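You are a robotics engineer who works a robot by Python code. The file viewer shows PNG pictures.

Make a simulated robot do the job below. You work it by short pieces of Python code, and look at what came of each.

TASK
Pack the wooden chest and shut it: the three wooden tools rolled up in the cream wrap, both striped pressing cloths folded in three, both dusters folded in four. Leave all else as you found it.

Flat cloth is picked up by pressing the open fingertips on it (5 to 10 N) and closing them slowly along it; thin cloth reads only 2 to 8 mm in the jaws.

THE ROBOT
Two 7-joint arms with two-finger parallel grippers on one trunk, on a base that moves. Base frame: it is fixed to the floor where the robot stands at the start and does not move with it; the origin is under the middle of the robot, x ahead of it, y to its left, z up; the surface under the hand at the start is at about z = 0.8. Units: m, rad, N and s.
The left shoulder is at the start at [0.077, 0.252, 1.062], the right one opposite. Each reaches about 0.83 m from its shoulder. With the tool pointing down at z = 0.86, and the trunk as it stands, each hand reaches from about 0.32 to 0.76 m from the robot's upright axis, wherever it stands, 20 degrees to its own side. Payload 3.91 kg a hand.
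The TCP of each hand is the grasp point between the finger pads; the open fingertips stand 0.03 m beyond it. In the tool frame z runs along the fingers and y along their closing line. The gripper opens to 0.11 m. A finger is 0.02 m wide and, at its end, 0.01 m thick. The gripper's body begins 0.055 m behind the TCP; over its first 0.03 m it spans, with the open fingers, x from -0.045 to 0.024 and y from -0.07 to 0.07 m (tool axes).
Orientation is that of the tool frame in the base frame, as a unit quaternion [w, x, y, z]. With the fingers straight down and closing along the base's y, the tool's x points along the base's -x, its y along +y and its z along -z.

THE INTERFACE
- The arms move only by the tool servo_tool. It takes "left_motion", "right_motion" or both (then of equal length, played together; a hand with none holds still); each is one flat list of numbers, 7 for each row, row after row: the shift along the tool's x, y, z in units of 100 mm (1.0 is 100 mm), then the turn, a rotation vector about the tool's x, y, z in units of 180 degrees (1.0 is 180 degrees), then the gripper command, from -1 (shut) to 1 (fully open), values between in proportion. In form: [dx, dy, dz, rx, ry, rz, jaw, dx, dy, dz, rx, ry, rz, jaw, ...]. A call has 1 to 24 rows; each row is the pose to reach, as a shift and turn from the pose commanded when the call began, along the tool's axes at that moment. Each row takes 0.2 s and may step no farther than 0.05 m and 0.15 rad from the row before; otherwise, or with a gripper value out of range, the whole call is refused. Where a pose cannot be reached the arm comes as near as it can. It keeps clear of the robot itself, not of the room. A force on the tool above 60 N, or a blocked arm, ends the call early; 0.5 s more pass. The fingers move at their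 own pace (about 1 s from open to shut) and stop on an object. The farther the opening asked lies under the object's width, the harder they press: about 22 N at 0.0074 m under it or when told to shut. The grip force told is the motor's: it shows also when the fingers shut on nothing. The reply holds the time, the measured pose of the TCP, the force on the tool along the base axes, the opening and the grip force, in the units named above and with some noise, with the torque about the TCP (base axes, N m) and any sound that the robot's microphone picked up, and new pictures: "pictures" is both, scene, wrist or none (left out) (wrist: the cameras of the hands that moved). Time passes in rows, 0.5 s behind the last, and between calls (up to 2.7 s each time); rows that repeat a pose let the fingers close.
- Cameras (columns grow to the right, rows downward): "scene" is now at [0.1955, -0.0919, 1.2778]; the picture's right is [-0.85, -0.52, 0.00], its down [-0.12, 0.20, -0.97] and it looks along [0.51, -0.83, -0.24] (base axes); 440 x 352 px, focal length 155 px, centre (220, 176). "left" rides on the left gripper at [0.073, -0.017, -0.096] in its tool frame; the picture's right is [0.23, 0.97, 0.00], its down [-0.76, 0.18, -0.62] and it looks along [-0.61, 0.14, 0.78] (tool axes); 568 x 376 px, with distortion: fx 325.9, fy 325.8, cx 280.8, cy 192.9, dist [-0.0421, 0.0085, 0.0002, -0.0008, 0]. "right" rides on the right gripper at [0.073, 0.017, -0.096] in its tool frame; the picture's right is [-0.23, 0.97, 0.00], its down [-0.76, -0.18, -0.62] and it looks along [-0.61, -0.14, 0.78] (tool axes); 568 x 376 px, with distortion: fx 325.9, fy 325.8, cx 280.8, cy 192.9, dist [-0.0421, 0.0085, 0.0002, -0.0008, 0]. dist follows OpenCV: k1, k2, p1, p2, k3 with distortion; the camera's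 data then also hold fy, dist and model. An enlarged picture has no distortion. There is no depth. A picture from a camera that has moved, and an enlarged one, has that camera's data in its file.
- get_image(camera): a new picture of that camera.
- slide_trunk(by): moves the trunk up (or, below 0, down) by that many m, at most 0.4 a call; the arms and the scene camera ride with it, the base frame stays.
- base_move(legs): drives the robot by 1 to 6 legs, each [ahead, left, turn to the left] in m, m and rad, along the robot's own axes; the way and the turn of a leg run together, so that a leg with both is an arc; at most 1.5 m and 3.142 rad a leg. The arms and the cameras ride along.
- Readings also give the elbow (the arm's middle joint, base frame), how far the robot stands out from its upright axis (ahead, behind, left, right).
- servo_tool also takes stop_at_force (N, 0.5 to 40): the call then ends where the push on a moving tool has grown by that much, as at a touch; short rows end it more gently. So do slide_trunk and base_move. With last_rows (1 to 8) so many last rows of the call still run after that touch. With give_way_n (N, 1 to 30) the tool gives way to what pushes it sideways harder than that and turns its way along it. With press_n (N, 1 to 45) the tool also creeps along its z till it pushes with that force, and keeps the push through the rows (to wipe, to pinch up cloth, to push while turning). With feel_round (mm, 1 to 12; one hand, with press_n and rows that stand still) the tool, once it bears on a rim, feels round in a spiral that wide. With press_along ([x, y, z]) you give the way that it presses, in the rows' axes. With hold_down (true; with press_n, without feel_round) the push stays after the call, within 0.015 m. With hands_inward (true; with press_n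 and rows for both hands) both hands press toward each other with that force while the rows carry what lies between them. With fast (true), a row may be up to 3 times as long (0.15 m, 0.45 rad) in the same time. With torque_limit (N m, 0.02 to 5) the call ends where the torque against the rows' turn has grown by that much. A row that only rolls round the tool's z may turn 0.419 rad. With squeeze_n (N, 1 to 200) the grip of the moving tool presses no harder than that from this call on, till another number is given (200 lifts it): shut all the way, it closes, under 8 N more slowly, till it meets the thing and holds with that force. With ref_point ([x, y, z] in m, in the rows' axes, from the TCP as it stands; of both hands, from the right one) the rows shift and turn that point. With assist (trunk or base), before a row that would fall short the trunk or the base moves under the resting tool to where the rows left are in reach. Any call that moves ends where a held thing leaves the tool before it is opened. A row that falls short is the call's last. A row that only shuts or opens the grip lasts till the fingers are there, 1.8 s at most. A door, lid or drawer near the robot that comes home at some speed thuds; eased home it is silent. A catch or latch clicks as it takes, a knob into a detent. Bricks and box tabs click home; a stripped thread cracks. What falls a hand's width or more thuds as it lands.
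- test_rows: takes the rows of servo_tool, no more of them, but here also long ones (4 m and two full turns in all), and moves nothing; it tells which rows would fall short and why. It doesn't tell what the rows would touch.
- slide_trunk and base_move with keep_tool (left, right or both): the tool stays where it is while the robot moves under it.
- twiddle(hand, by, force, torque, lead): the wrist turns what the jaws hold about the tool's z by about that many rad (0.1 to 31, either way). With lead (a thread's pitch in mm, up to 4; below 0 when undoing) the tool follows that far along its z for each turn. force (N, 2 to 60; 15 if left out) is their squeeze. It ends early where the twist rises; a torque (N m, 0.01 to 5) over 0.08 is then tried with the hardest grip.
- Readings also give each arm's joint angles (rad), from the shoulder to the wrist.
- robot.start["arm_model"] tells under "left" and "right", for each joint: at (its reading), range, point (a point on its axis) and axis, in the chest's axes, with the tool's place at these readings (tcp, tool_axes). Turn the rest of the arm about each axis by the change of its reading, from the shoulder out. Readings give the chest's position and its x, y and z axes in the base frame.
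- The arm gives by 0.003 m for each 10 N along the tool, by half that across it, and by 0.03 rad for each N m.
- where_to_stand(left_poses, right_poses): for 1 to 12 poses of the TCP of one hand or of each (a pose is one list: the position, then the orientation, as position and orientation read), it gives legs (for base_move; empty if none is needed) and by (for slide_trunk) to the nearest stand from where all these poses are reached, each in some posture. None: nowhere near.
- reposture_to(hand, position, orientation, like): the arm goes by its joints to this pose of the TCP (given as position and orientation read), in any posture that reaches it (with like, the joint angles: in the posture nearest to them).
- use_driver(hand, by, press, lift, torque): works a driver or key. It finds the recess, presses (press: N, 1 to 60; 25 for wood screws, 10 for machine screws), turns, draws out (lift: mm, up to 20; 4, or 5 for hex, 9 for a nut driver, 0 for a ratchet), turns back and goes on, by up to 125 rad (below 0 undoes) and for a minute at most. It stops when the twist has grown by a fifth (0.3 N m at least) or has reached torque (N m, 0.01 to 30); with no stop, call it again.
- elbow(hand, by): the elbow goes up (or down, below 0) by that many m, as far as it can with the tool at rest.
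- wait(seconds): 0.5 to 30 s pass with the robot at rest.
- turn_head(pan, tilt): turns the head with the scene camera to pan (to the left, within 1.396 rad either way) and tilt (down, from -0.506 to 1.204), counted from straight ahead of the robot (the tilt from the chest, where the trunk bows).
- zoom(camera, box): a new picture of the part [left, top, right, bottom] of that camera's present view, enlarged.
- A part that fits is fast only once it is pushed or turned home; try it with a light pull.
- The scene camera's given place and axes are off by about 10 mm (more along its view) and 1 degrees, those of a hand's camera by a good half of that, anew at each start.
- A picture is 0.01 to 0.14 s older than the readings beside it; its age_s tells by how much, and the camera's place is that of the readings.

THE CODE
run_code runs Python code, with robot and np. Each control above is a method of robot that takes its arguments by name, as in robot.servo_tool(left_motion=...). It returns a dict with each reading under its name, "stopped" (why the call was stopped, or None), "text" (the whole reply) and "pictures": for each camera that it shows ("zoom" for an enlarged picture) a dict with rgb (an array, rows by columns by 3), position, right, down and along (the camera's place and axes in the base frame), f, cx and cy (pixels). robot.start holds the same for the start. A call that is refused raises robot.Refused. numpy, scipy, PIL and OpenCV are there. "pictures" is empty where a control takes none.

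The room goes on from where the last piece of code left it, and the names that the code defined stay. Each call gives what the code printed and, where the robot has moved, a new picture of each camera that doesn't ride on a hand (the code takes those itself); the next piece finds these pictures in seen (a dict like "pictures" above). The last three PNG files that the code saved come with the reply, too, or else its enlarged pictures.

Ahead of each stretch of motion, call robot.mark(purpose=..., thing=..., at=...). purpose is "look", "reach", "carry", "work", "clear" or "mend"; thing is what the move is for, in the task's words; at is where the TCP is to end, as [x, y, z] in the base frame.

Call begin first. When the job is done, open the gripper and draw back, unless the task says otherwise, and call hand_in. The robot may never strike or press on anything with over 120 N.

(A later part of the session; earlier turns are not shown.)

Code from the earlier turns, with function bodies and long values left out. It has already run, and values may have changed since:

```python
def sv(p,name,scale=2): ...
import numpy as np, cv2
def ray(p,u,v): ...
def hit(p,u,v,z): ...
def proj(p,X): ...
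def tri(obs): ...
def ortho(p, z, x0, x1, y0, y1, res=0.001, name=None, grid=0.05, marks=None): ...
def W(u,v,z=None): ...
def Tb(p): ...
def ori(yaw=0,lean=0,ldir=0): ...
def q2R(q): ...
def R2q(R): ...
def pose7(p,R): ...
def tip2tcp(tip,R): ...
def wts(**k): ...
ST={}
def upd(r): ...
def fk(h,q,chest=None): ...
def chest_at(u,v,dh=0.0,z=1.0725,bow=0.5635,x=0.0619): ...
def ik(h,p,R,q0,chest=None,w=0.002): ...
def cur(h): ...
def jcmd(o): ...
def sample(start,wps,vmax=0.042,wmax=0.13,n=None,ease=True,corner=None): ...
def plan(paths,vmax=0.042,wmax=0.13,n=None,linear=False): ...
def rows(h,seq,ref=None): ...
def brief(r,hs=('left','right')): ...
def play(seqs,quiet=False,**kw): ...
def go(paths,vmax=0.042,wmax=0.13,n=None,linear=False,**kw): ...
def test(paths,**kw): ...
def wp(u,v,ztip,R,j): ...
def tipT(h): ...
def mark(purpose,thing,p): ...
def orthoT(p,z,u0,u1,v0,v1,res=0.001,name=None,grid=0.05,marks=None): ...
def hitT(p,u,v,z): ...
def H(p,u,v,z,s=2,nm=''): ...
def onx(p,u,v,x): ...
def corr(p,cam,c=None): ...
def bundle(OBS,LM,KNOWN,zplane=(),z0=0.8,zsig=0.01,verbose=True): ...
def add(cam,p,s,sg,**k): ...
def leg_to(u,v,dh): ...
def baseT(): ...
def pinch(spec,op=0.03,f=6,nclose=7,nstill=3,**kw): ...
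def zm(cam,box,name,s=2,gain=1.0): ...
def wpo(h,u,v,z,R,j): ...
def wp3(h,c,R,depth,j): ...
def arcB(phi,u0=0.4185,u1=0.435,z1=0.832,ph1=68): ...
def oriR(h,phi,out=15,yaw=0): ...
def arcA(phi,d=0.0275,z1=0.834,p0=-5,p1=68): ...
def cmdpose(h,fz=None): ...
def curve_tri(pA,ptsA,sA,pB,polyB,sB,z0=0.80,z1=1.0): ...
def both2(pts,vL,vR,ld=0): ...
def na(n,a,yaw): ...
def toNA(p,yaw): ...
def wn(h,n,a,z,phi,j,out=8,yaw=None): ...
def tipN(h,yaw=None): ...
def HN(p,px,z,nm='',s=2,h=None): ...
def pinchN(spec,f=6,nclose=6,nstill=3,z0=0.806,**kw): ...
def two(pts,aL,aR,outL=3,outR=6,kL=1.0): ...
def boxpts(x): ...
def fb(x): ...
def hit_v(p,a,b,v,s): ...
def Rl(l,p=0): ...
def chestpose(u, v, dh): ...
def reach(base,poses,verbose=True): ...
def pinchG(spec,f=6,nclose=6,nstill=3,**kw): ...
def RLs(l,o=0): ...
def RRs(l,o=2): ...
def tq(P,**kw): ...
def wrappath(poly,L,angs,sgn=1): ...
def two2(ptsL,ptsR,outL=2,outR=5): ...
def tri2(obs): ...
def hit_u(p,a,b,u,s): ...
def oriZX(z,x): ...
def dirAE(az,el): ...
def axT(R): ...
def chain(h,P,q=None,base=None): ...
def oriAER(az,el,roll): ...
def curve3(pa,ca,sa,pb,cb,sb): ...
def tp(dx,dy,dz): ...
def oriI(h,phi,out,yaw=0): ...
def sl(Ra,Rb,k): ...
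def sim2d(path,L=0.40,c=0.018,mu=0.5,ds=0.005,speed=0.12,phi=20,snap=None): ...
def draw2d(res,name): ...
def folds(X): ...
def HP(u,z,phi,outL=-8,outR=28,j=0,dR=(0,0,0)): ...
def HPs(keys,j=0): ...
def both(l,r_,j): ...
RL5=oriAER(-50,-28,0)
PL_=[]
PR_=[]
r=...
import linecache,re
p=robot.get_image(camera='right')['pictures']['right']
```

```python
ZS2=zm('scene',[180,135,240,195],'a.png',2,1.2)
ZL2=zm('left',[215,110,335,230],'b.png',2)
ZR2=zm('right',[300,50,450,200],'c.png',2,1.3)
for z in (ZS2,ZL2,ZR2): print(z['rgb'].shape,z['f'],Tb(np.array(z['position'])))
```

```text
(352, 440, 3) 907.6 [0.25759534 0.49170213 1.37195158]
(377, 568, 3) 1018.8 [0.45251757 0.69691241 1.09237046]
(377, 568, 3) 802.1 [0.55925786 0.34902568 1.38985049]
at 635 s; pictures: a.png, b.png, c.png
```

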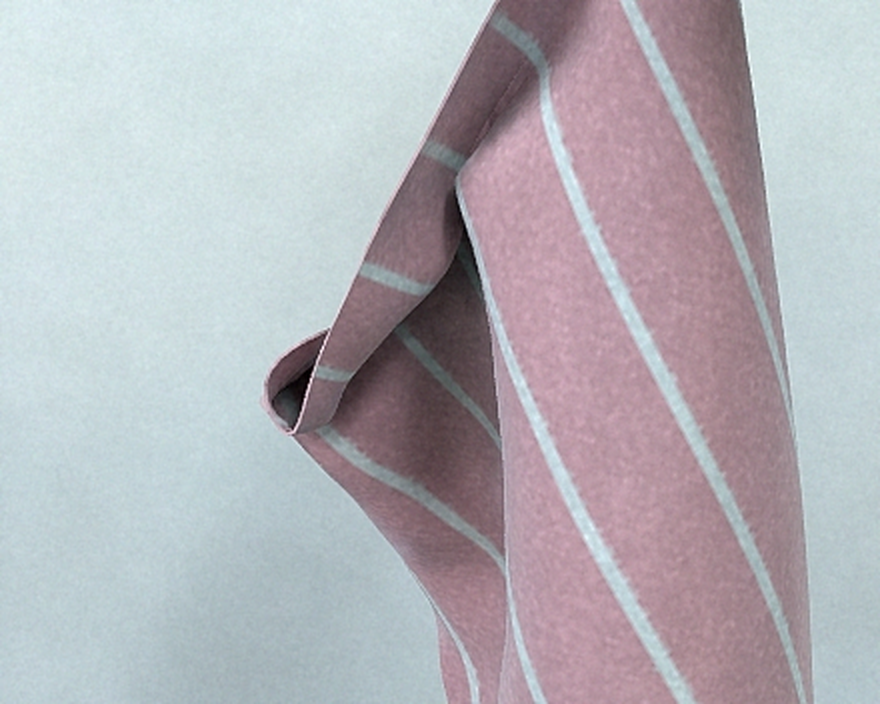

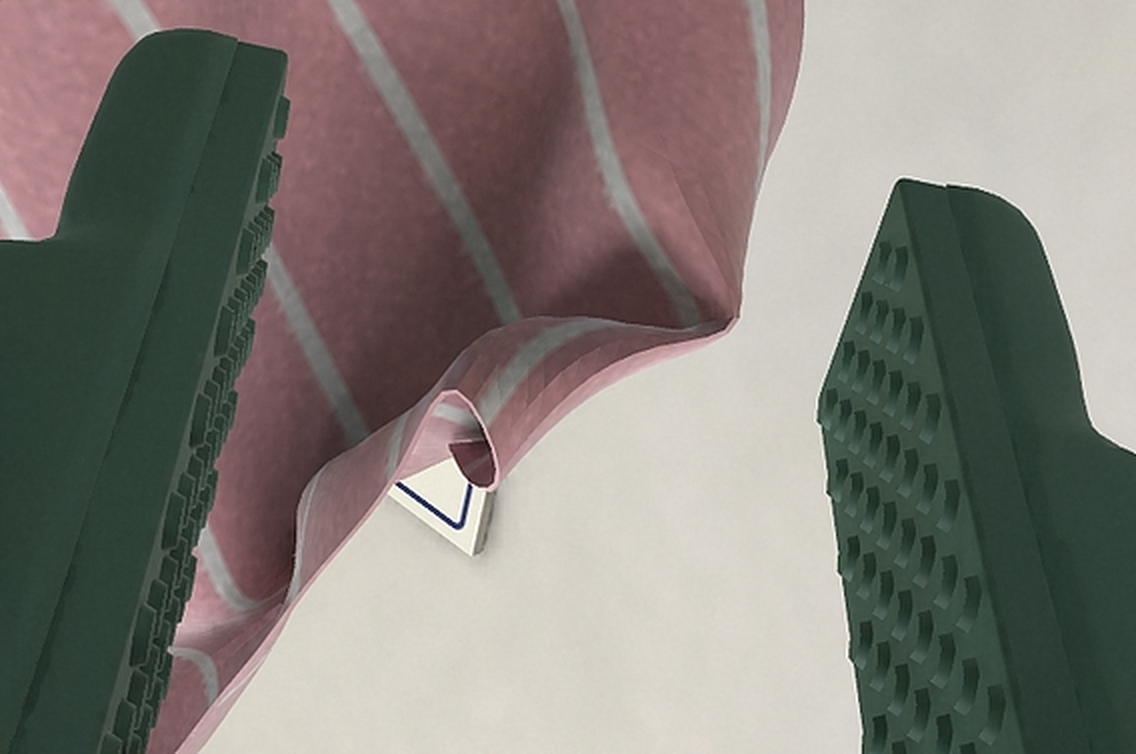

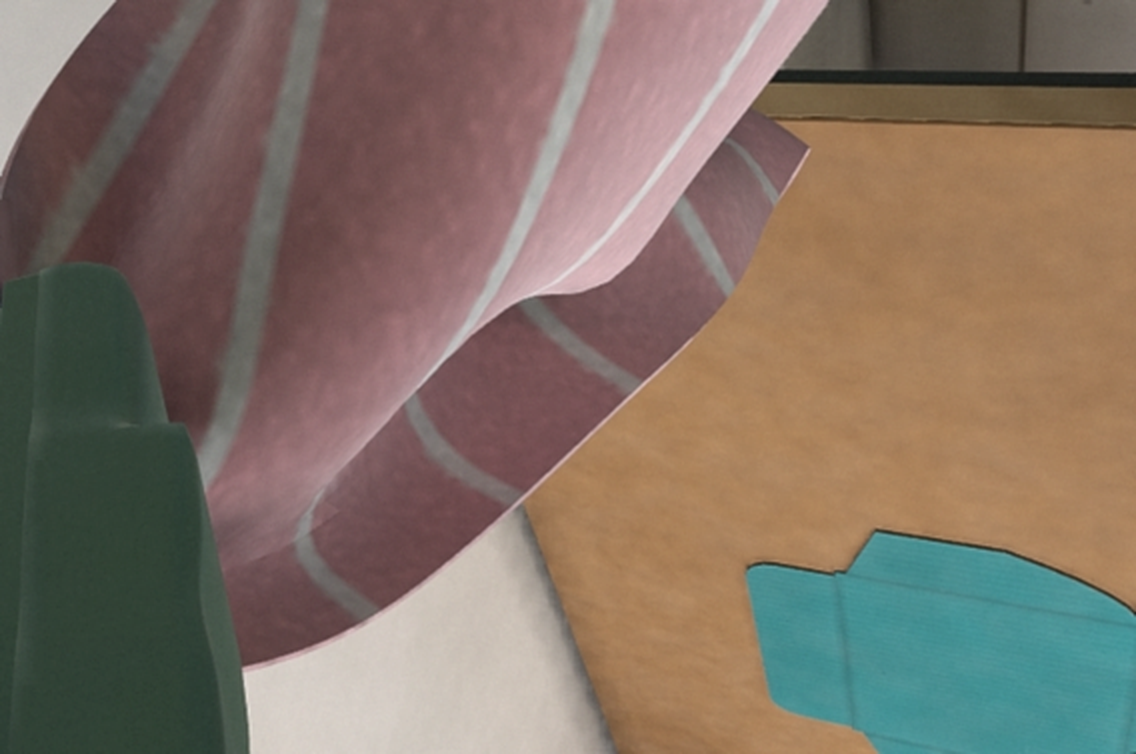

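```python
for nm,o in [('s3',[(ZS2,495,18,2),(ZR2,520,500,2)]),('s4',[(ZS2,428,148,2),(ZR2,640,388,2)]),('s5',[(ZS2,362,268,2),(ZR2,732,295,2)]),('s6',[(ZS2,316,372,2),(ZR2,778,198,2)]),('loop',[(ZS2,293,432,2),(ZR2,808,150,2)]),
             ('loopL',[(ZS2,293,432,2),(ZL2,450,390,2)]),('s6L',[(ZS2,316,372,2),(ZL2,390,475,2)]),('s5L',[(ZS2,362,268,2),(ZL2,293,590,2)]),('loop2L',[(ZS2,263,400,2),(ZL2,495,485,2)]),('loop3L',[(ZS2,300,338,2),(ZL2,490,488,2)]),
             ('P2',[(ZS2,263,400,2),(ZL2,738,318,2)]),('P2b',[(ZS2,350,495,2),(ZL2,738,318,2)]),('P2c',[(ZS2,440,620,2),(ZL2,738,318,2)]),('s3bend',[(ZS2,545,70,2),(ZR2,408,400,2)]),('s4bend',[(ZS2,465,165,2),(ZR2,525,302,2)]),('s5bend',[(ZS2,430,290,2),(ZR2,680,200,2)])]:
    print(nm,*tri2(o))
ZS3=zm('scene',[130,150,300,352],'a.png',3,1.1)
ZL3=zm('left',[225,160,285,200],'b.png',2,1.1)
```

```text
s3 [0.6289 0.5011 1.2982] [0.0023, 0.0023]
s4 [0.6268 0.515  1.2717] [0.0022, 0.0022]
s5 [0.626  0.5293 1.2453] [0.0019, 0.0019]
s6 [0.6295 0.5403 1.2193] [0.0014, 0.0014]
loop [0.6303 0.5462 1.2044] [0.0015, 0.0015]
loopL [0.621  0.5427 1.2058] [0.0019, 0.0019]
s6L [0.6194 0.5369 1.2208] [0.0019, 0.0019]
s5L [0.617  0.5257 1.2451] [0.0023, 0.0023]
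loop2L [0.6227 0.5503 1.214 ] [0.0002, 0.0002]
loop3L [0.6332 0.5419 1.2233] [0.0018, 0.0018]
P2 [0.6598 0.555  1.1966] [0.002, 0.002]
P2b [0.6536 0.5454 1.1856] [0.0133, 0.0133]
P2c [0.6385 0.5375 1.172 ] [0.0312, 0.0312]
s3bend [0.6431 0.4926 1.2882] [0.0062, 0.0062]
s4bend [0.643  0.5085 1.2643] [0.0031, 0.0031]
s5bend [0.6327 0.5162 1.2394] [0.0034, 0.0034]
at 635 s; pictures: a.png, b.png
```

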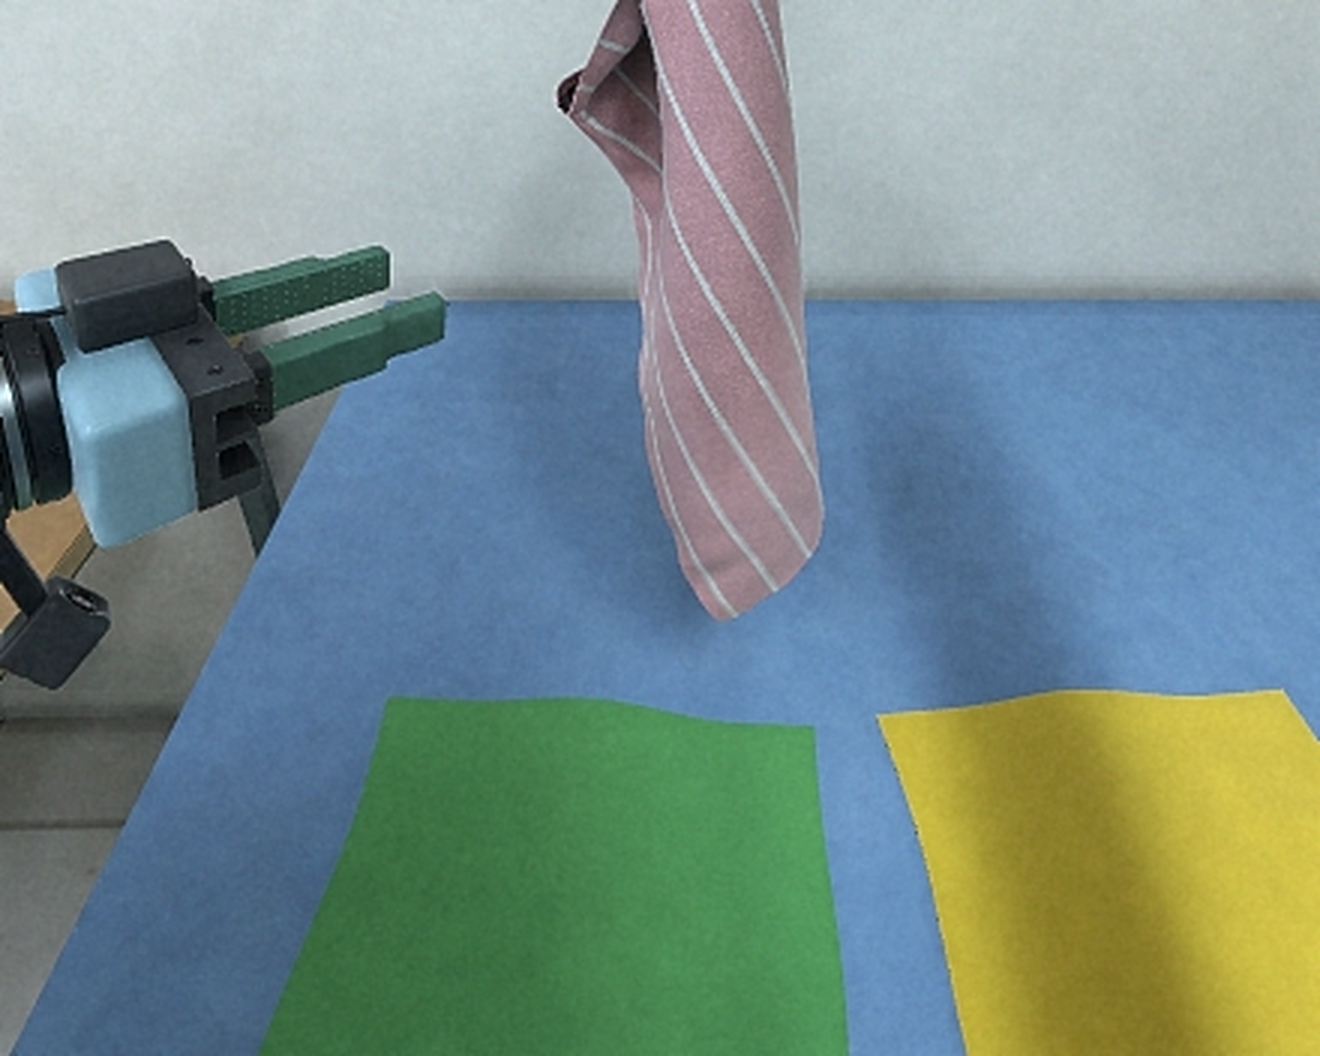

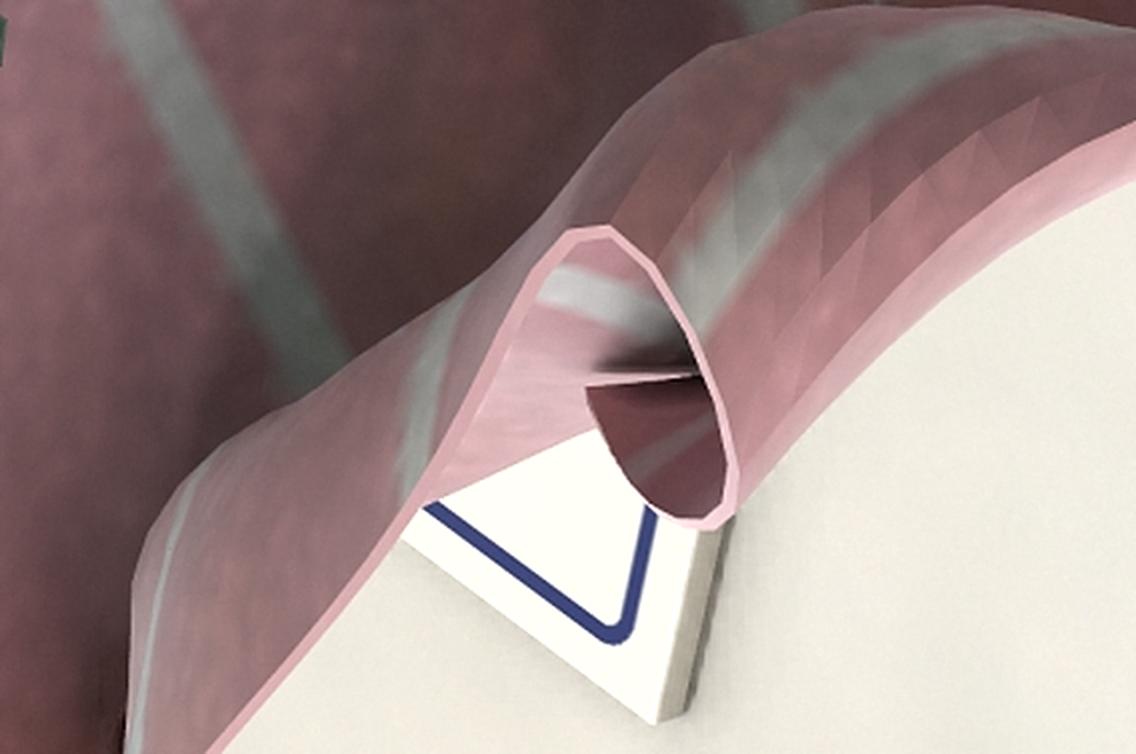

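```python
E5=np.array([0.617,0.5257,1.2451]); dd=np.array(dirAE(-22,-18)); ee=np.array([0.03,0.46,-0.89])
RLg=oriZX(dd,ee); print(axT(RLg))
pre=E5-0.02*dd
P={'left':[wp(*pre,RLg,0.028)]}
test(P); chain('left',P['left'])
```

```text
[[-0.09  0.51 -0.85]
 [ 0.46  0.78  0.42]
 [ 0.88 -0.36 -0.31]]
N 5 every row is in reach
left [ 2.09  0.65 -1.22  2.17  0.74 -1.33  0.72] 0.0 elb [0.38 0.9  1.22] wr [0.41 0.61 1.32]
at 635 s; pictures: scene
```

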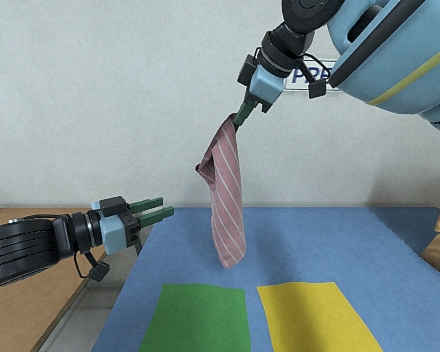

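```python
mark('reach','pink striped pressing cloth',wp(*(E5+0.022*dd),RLg,0)[0])
r=go(P,vmax=0.03,wmax=0.11,squeeze_n=200)
ZS=zm('scene',[150,110,260,200],'a.png',2,1.2)
ZL=zm('left',[170,70,400,280],'b.png',2)
ZR=zm('right',[280,30,480,220],'c.png',2,1.2)
```

```text
t=636.7 
 left T[0.5727 0.5433 1.2601] z^[ 0.88 -0.35 -0.31] open 0.0334 grip 0.0 F[ 0.5 -4.8 -2. ] q[ 2.05  0.64 -1.18  2.16  0.74 -1.36  0.69] elbowT[0.39 0.9  1.21]
  > left joints allow a turn about the tool's z of: [4.363, -3.491]
 rows 6 err 0.0006
at 637 s; pictures: scene, a.png, b.png, c.png
```

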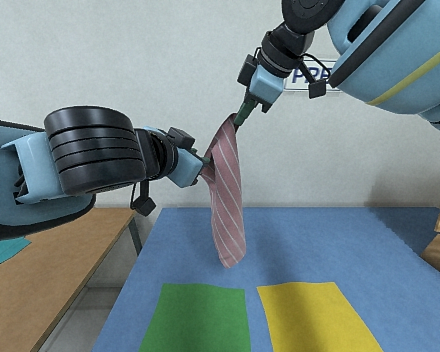

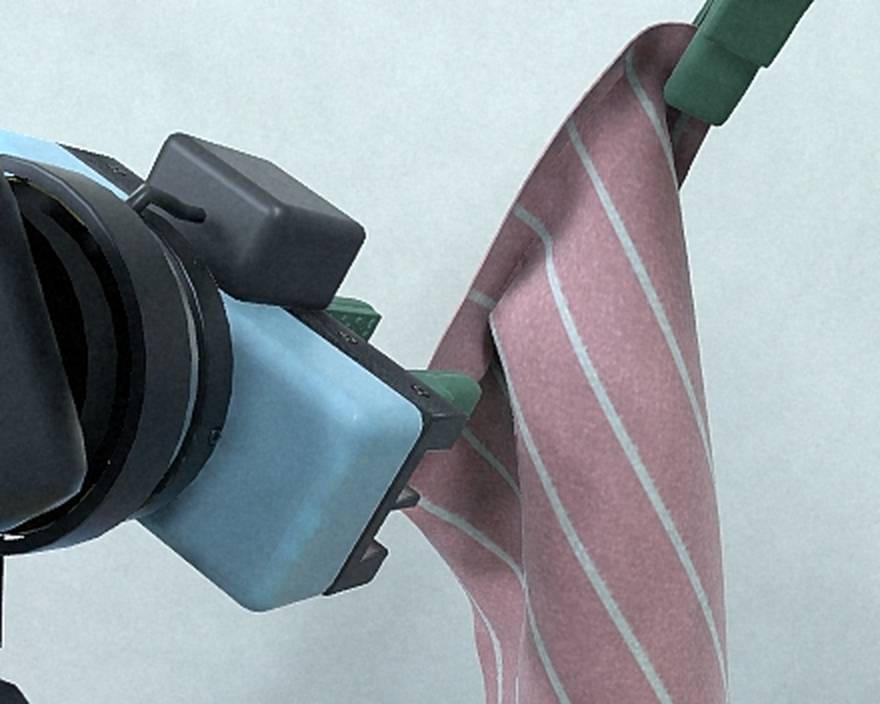

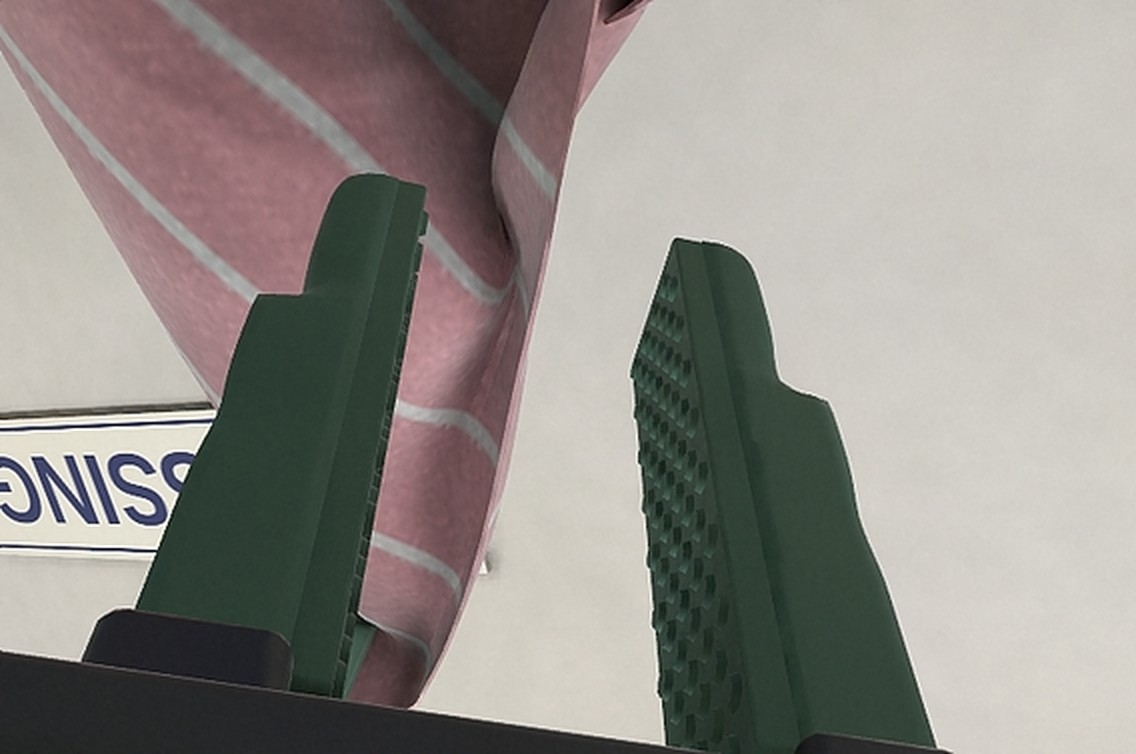

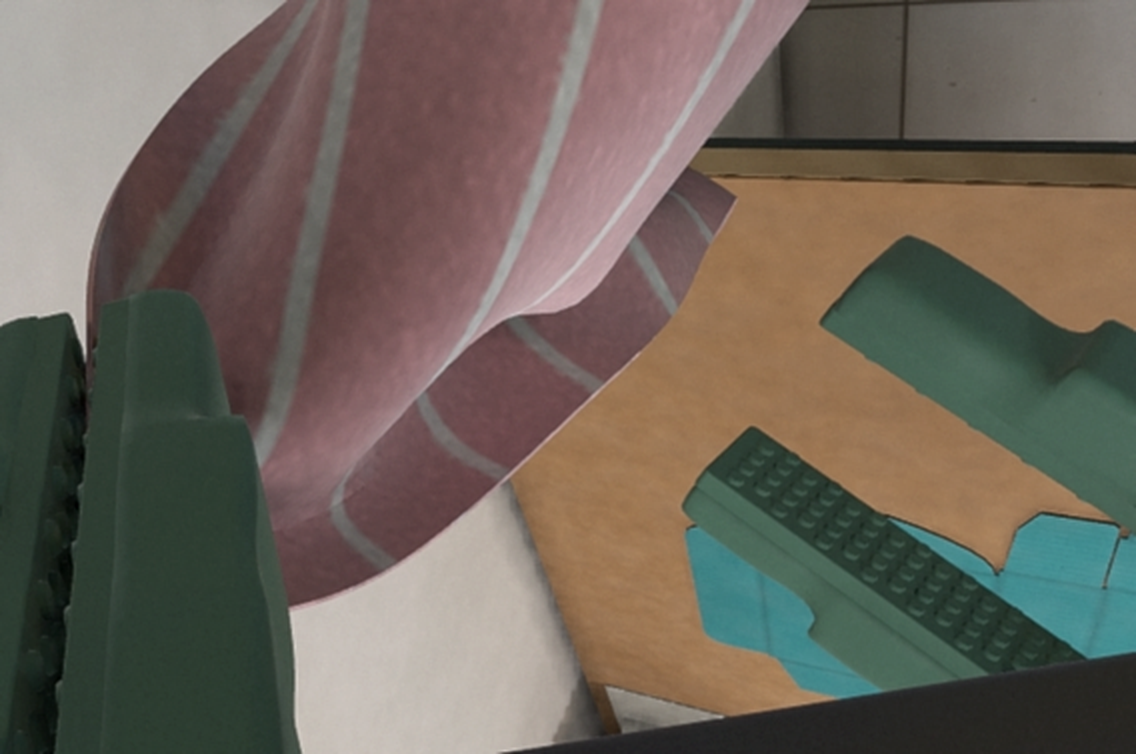

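```python
e5,_=tri2([(ZL,553,195,2),(ZR,675,315,2)]); print(e5,_)
f1,_=tri2([(ZL,677,238,2),(ZR,752,427,2)]); print('outer pad low corner',f1,_)
f2,_=tri2([(ZL,633,372,2),(ZR,695,478,2)]); print('outer pad up corner',f2,_)
A=axT(cur('left')[1]); t=tipT('left'); print(t, ST['left_opening'])
for p in (e5,f1,f2): print((A@(p-t)).round(4))
ZL2=zm('left',[230,0,380,130],'b.png',2)
```

```text
[0.6248 0.5261 1.2469] [0.0027, 0.0027]
outer pad low corner [0.6123 0.5482 1.2525] [0.0022, 0.0022]
outer pad up corner [0.615  0.537  1.2712] [0.0024, 0.0024]
[0.59915737 0.53263757 1.25077296] 0.0334
[-0.0026  0.0051  0.0261]
[0.0052 0.0189 0.0056]
[-0.0167  0.0193  0.0061]
at 637 s; pictures: b.png
```

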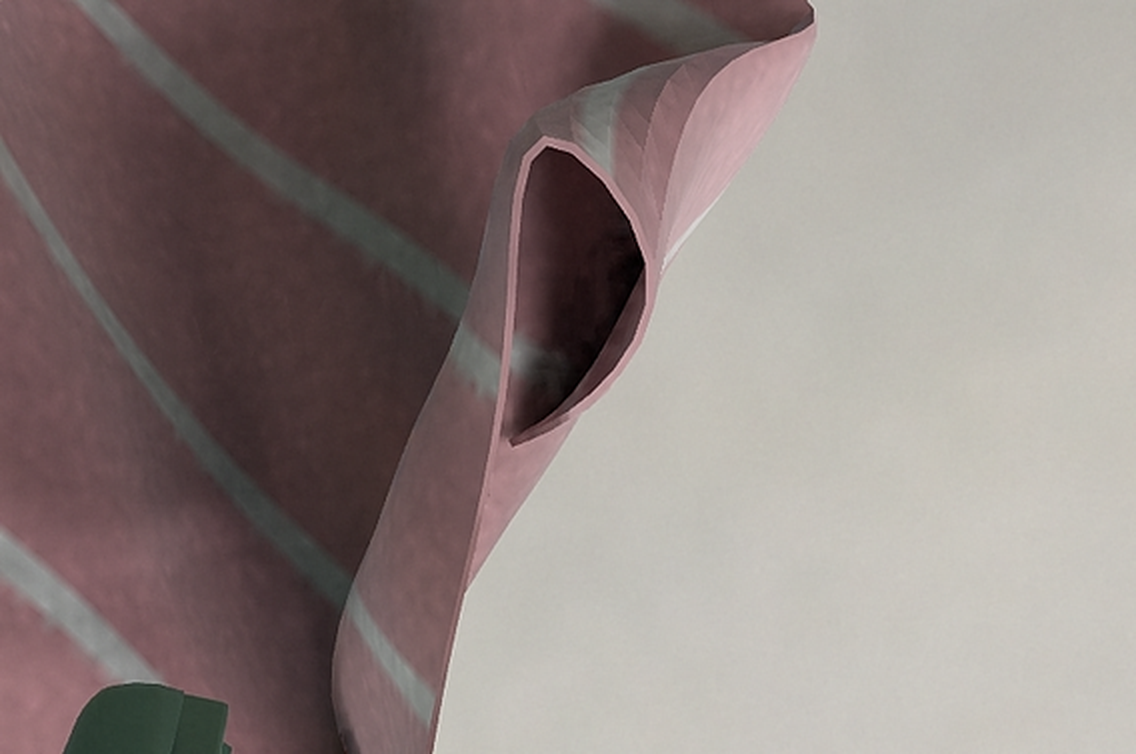

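```python
g=t+A[2]*0.0415+A[1]*0.002
mark('reach','pink striped pressing cloth',wp(*g,RLg,0)[0])
r=go({'left':[wp(*g,RLg,0.028)]},vmax=0.015,quiet=True)
r=play({'left':[wp(*g,RLg,0)]},squeeze_n=1.5)
ZS=zm('scene',[150,110,260,200],'a.png',2,1.2)
ZL=zm('left',[170,70,400,280],'b.png',2)
ZR=zm('right',[280,30,480,220],'c.png',2,1.2)
```

```text
t=639.9 
 left T[0.6104 0.5308 1.2482] z^[ 0.88 -0.36 -0.31] open 0.0123 grip 0.0 F[ 0.6 -4.5 -1.8] q[ 2.02  0.6  -1.22  2.04  0.69 -1.26  0.65] elbowT[0.4  0.89 1.21]
  > left joints allow a turn about the tool's z of: [4.363, -3.491]
 rows 1 err 0.0006
at 643 s; pictures: scene, a.png, b.png, c.png
```

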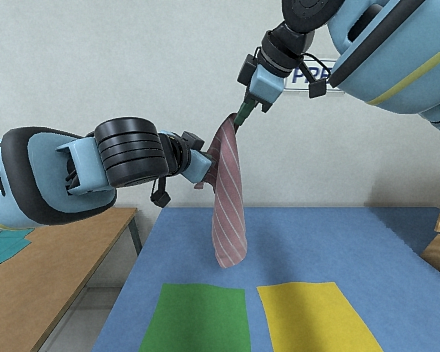

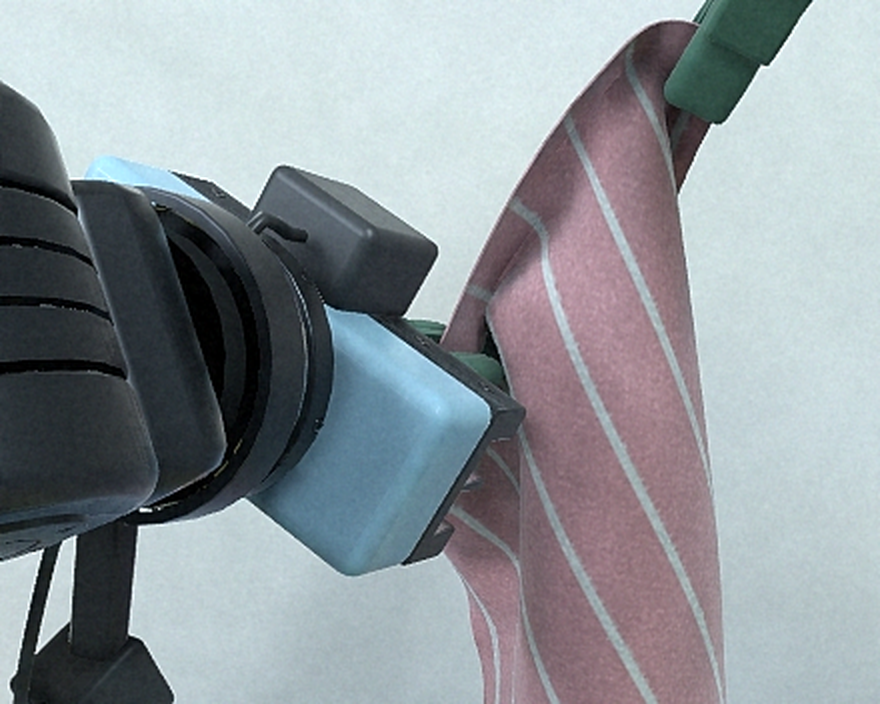

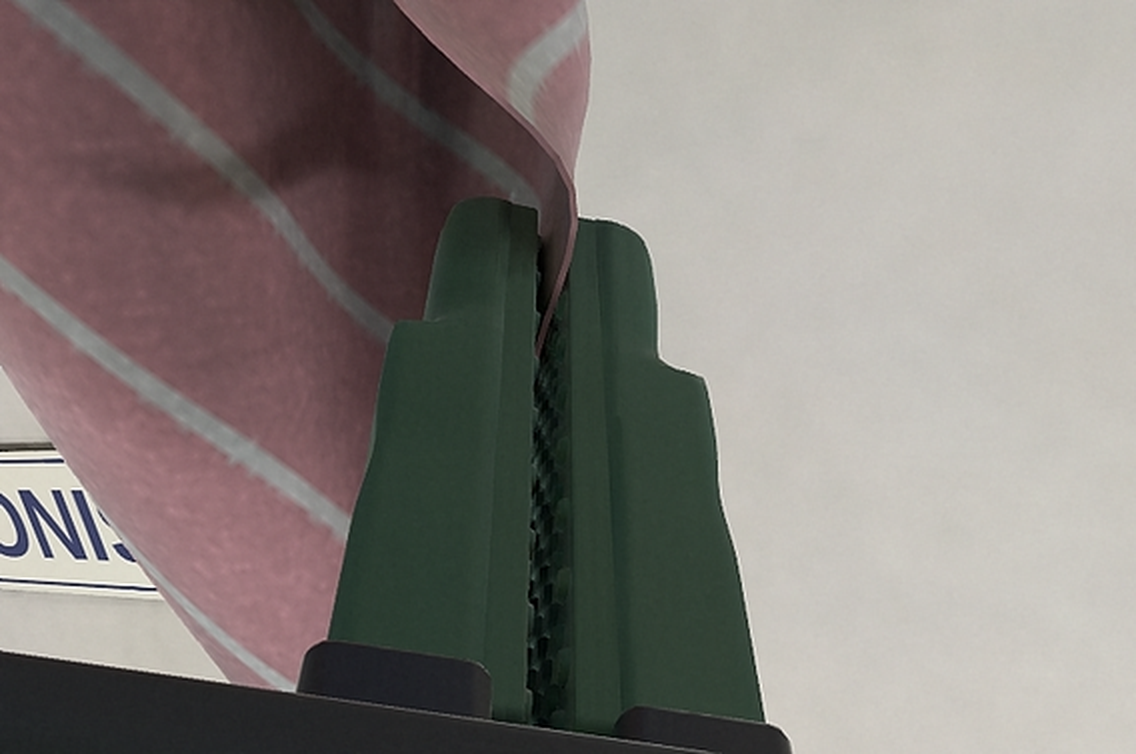

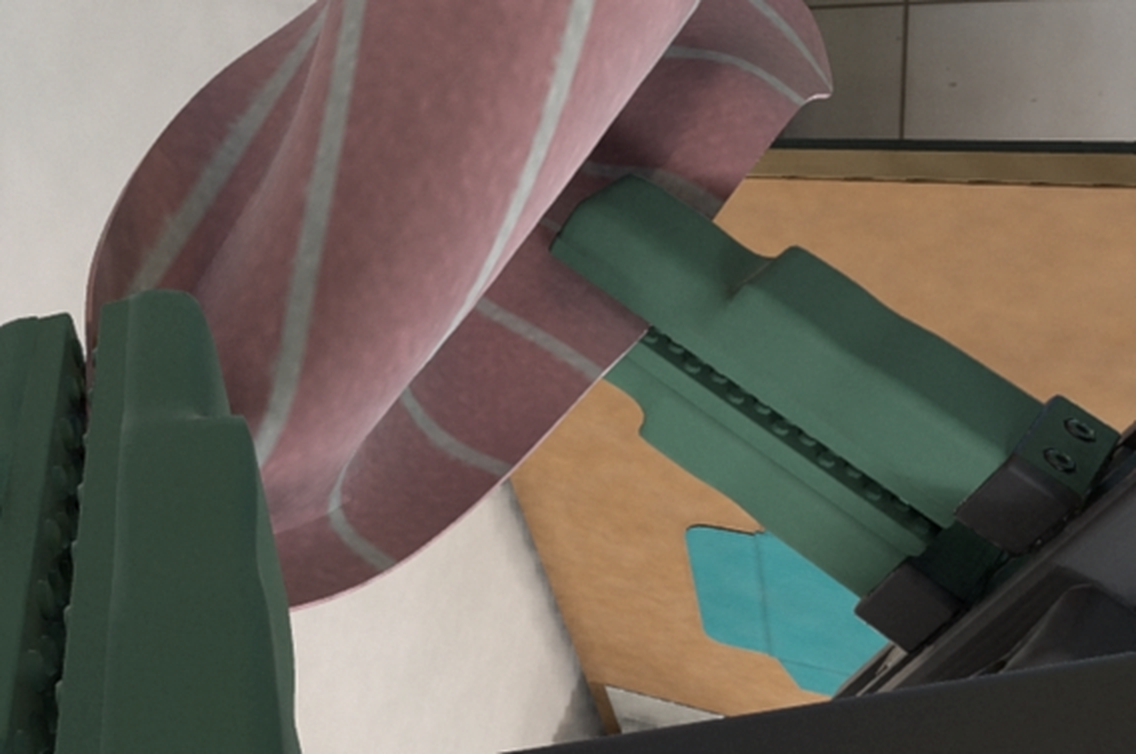

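```python
ZR=zm('right',[340,0,480,130],'c.png',2,1.2)
p=robot.get_image(camera='left')['pictures']['left']; sv(p,'b.png',2); ZL=corr(p,'left')
ZS=zm('scene',[170,150,240,220],'a.png',2,1.2)
```

```text
at 649 s; pictures: c.png, b.png, a.png
```

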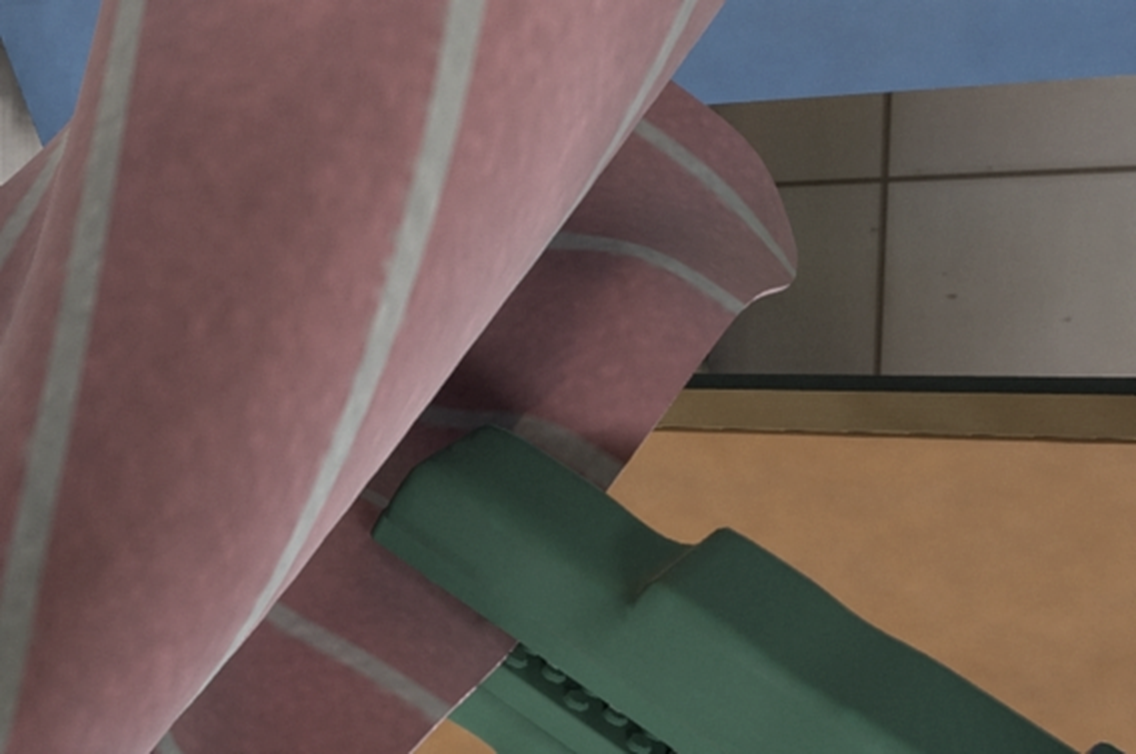

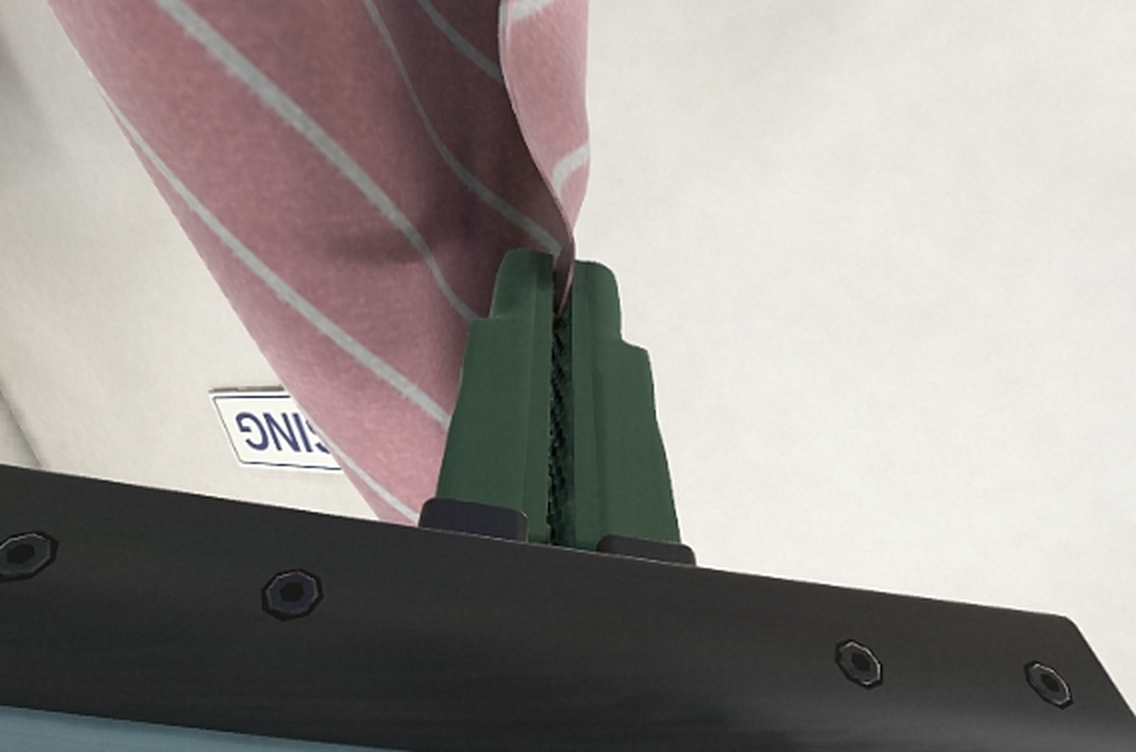

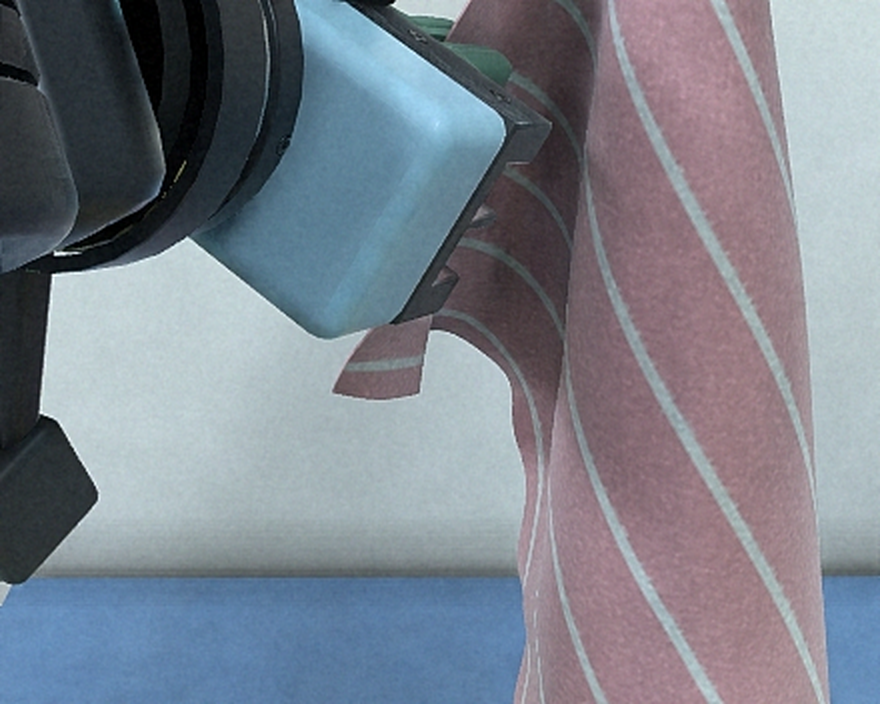

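```python
t=tipT('left'); e=np.array([-0.10,0.62,-0.78]); e/=np.linalg.norm(e)
mark('work','pink striped pressing cloth',wp(*(t+0.065*e),RLg,0)[0])
r=go({'left':[wp(*(t+0.065*e),RLg,0)]},vmax=0.008,stop_at_force=8)
brief(r,['right'])
ZS=zm('scene',[150,110,260,220],'a.png',2,1.2)
ZL=zm('left',[170,20,400,230],'b.png',2)
ZR=zm('right',[280,0,500,220],'c.png',2,1.2)
```

```text
t=651.9 
 left T[0.6035 0.5698 1.1984] z^[ 0.88 -0.36 -0.31] open 0.0021 grip 2.9 F[ 0.6 -2.1  3.2] q[ 1.9   0.74 -1.23  2.16  0.6  -1.2   0.68] elbowT[0.37 0.93 1.17]
  > left joints allow a turn about the tool's z of: [4.712, -3.491]
 rows 9 err 0.0015
t=651.9 
 right T[0.627  0.4303 1.3563] z^[ 0.59  0.33 -0.74] open 0.0021 grip 14.3 F[-0.7  2.3 -3.1] q[ 2.39  0.3  -1.2   1.29  1.47 -1.51 -0.42] elbowT[0.39 0.15 1.32]
  > left joints allow a turn about the tool's z of: [4.712, -3.491]
at 655 s; pictures: scene, a.png, b.png, c.png
```

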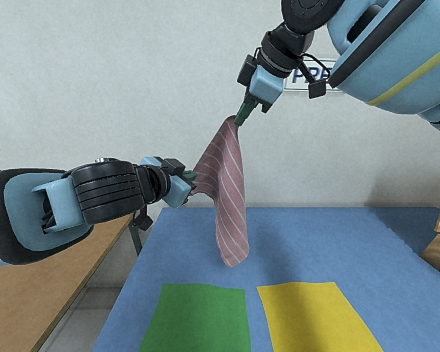

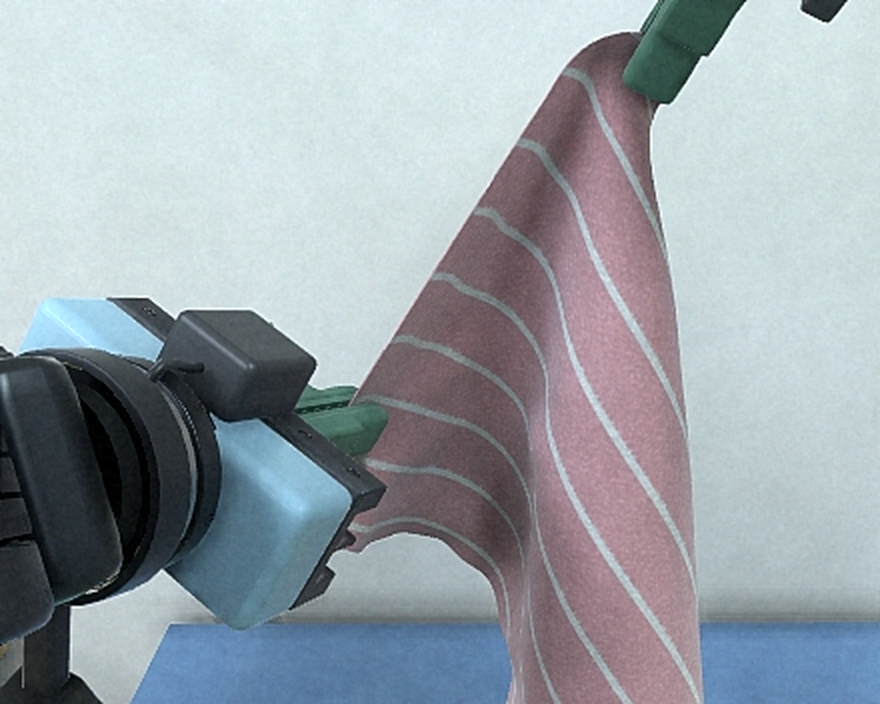

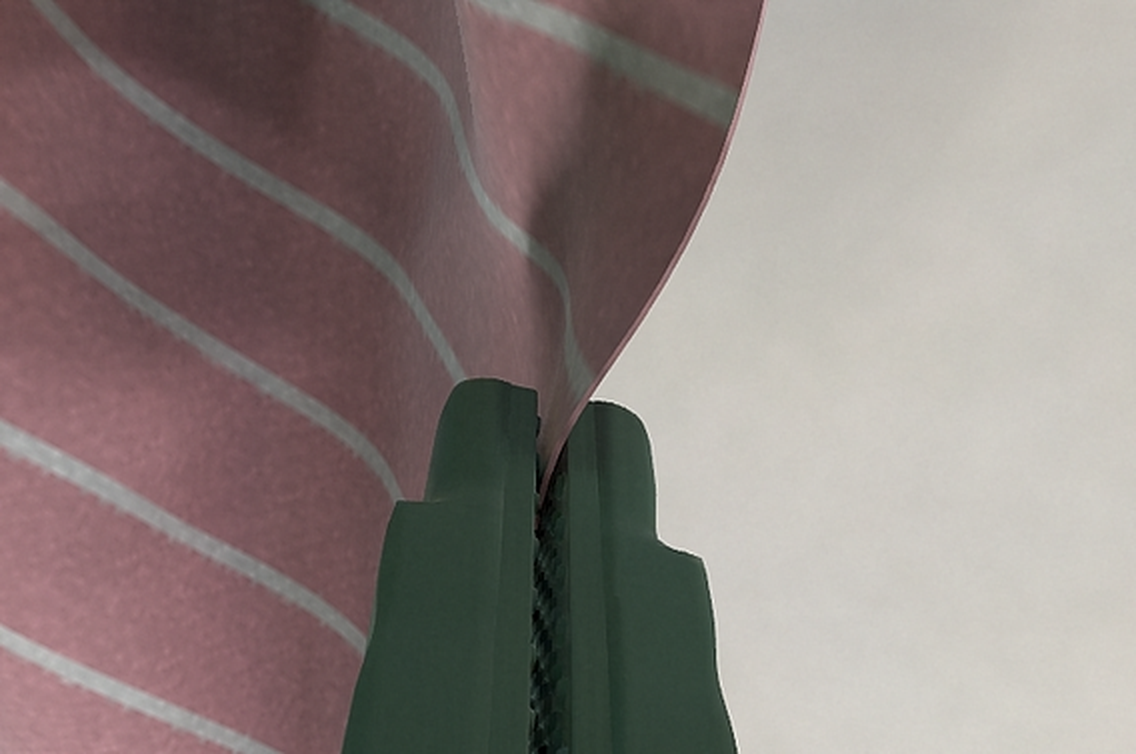

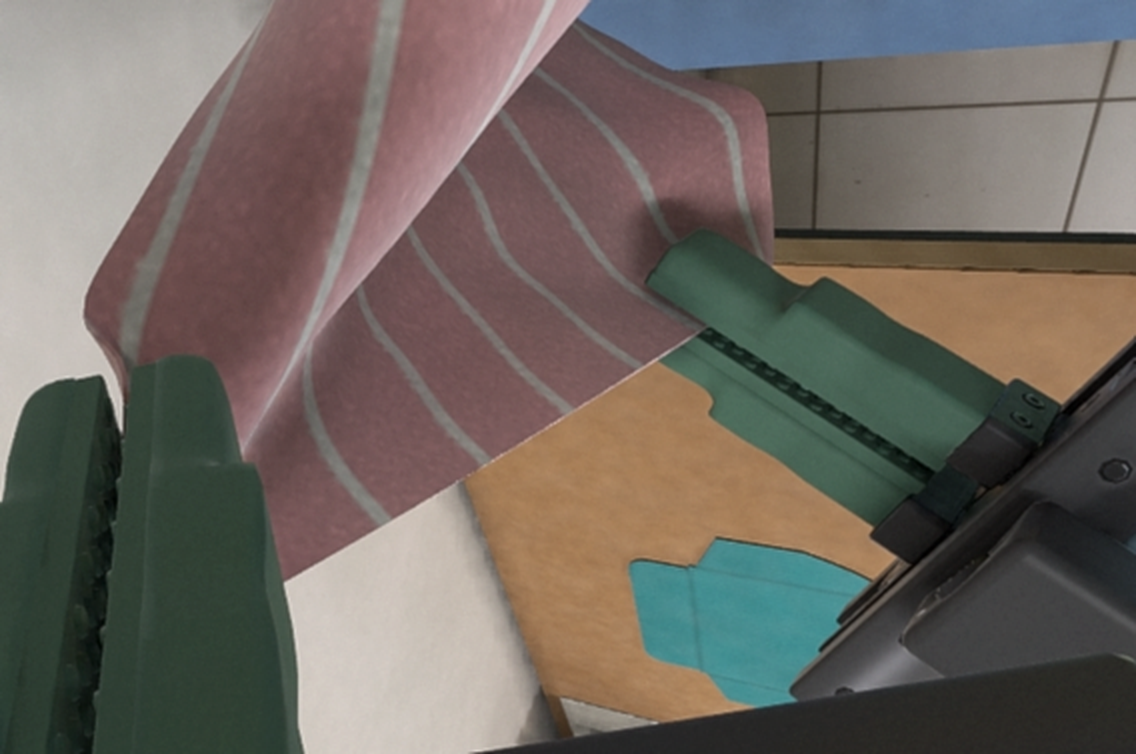

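```python
t=tipT('left'); e=np.array([-0.07,0.63,-0.77]); e/=np.linalg.norm(e)
r=go({'left':[wp(*(t+0.041*e),RLg,0)]},vmax=0.008,stop_at_force=8)
brief(r,['right'])
ZS=zm('scene',[150,110,260,220],'a.png',2,1.2)
ZL=zm('left',[170,20,400,230],'b.png',2)
ZR=zm('right',[280,0,500,220],'c.png',2,1.2)
```

```text
t=658.4 
 left T[0.6011 0.5964 1.167 ] z^[ 0.88 -0.36 -0.31] open 0.0021 grip 2.2 F[ 0.1 -2.3  3.1] q[ 1.84  0.84 -1.26  2.22  0.54 -1.12  0.69] elbowT[0.35 0.95 1.15]
  > left joints allow a turn about the tool's z of: [4.712, -3.665]
 rows 6 err 0.0009
t=658.4 
 right T[0.6269 0.4305 1.3563] z^[ 0.59  0.33 -0.74] open 0.0021 grip 14.4 F[-0.7  2.  -3.3] q[ 2.4   0.3  -1.2   1.29  1.47 -1.52 -0.42] elbowT[0.39 0.15 1.32]
  > left joints allow a turn about the tool's z of: [4.712, -3.665]
at 660 s; pictures: scene, a.png, b.png, c.png
```

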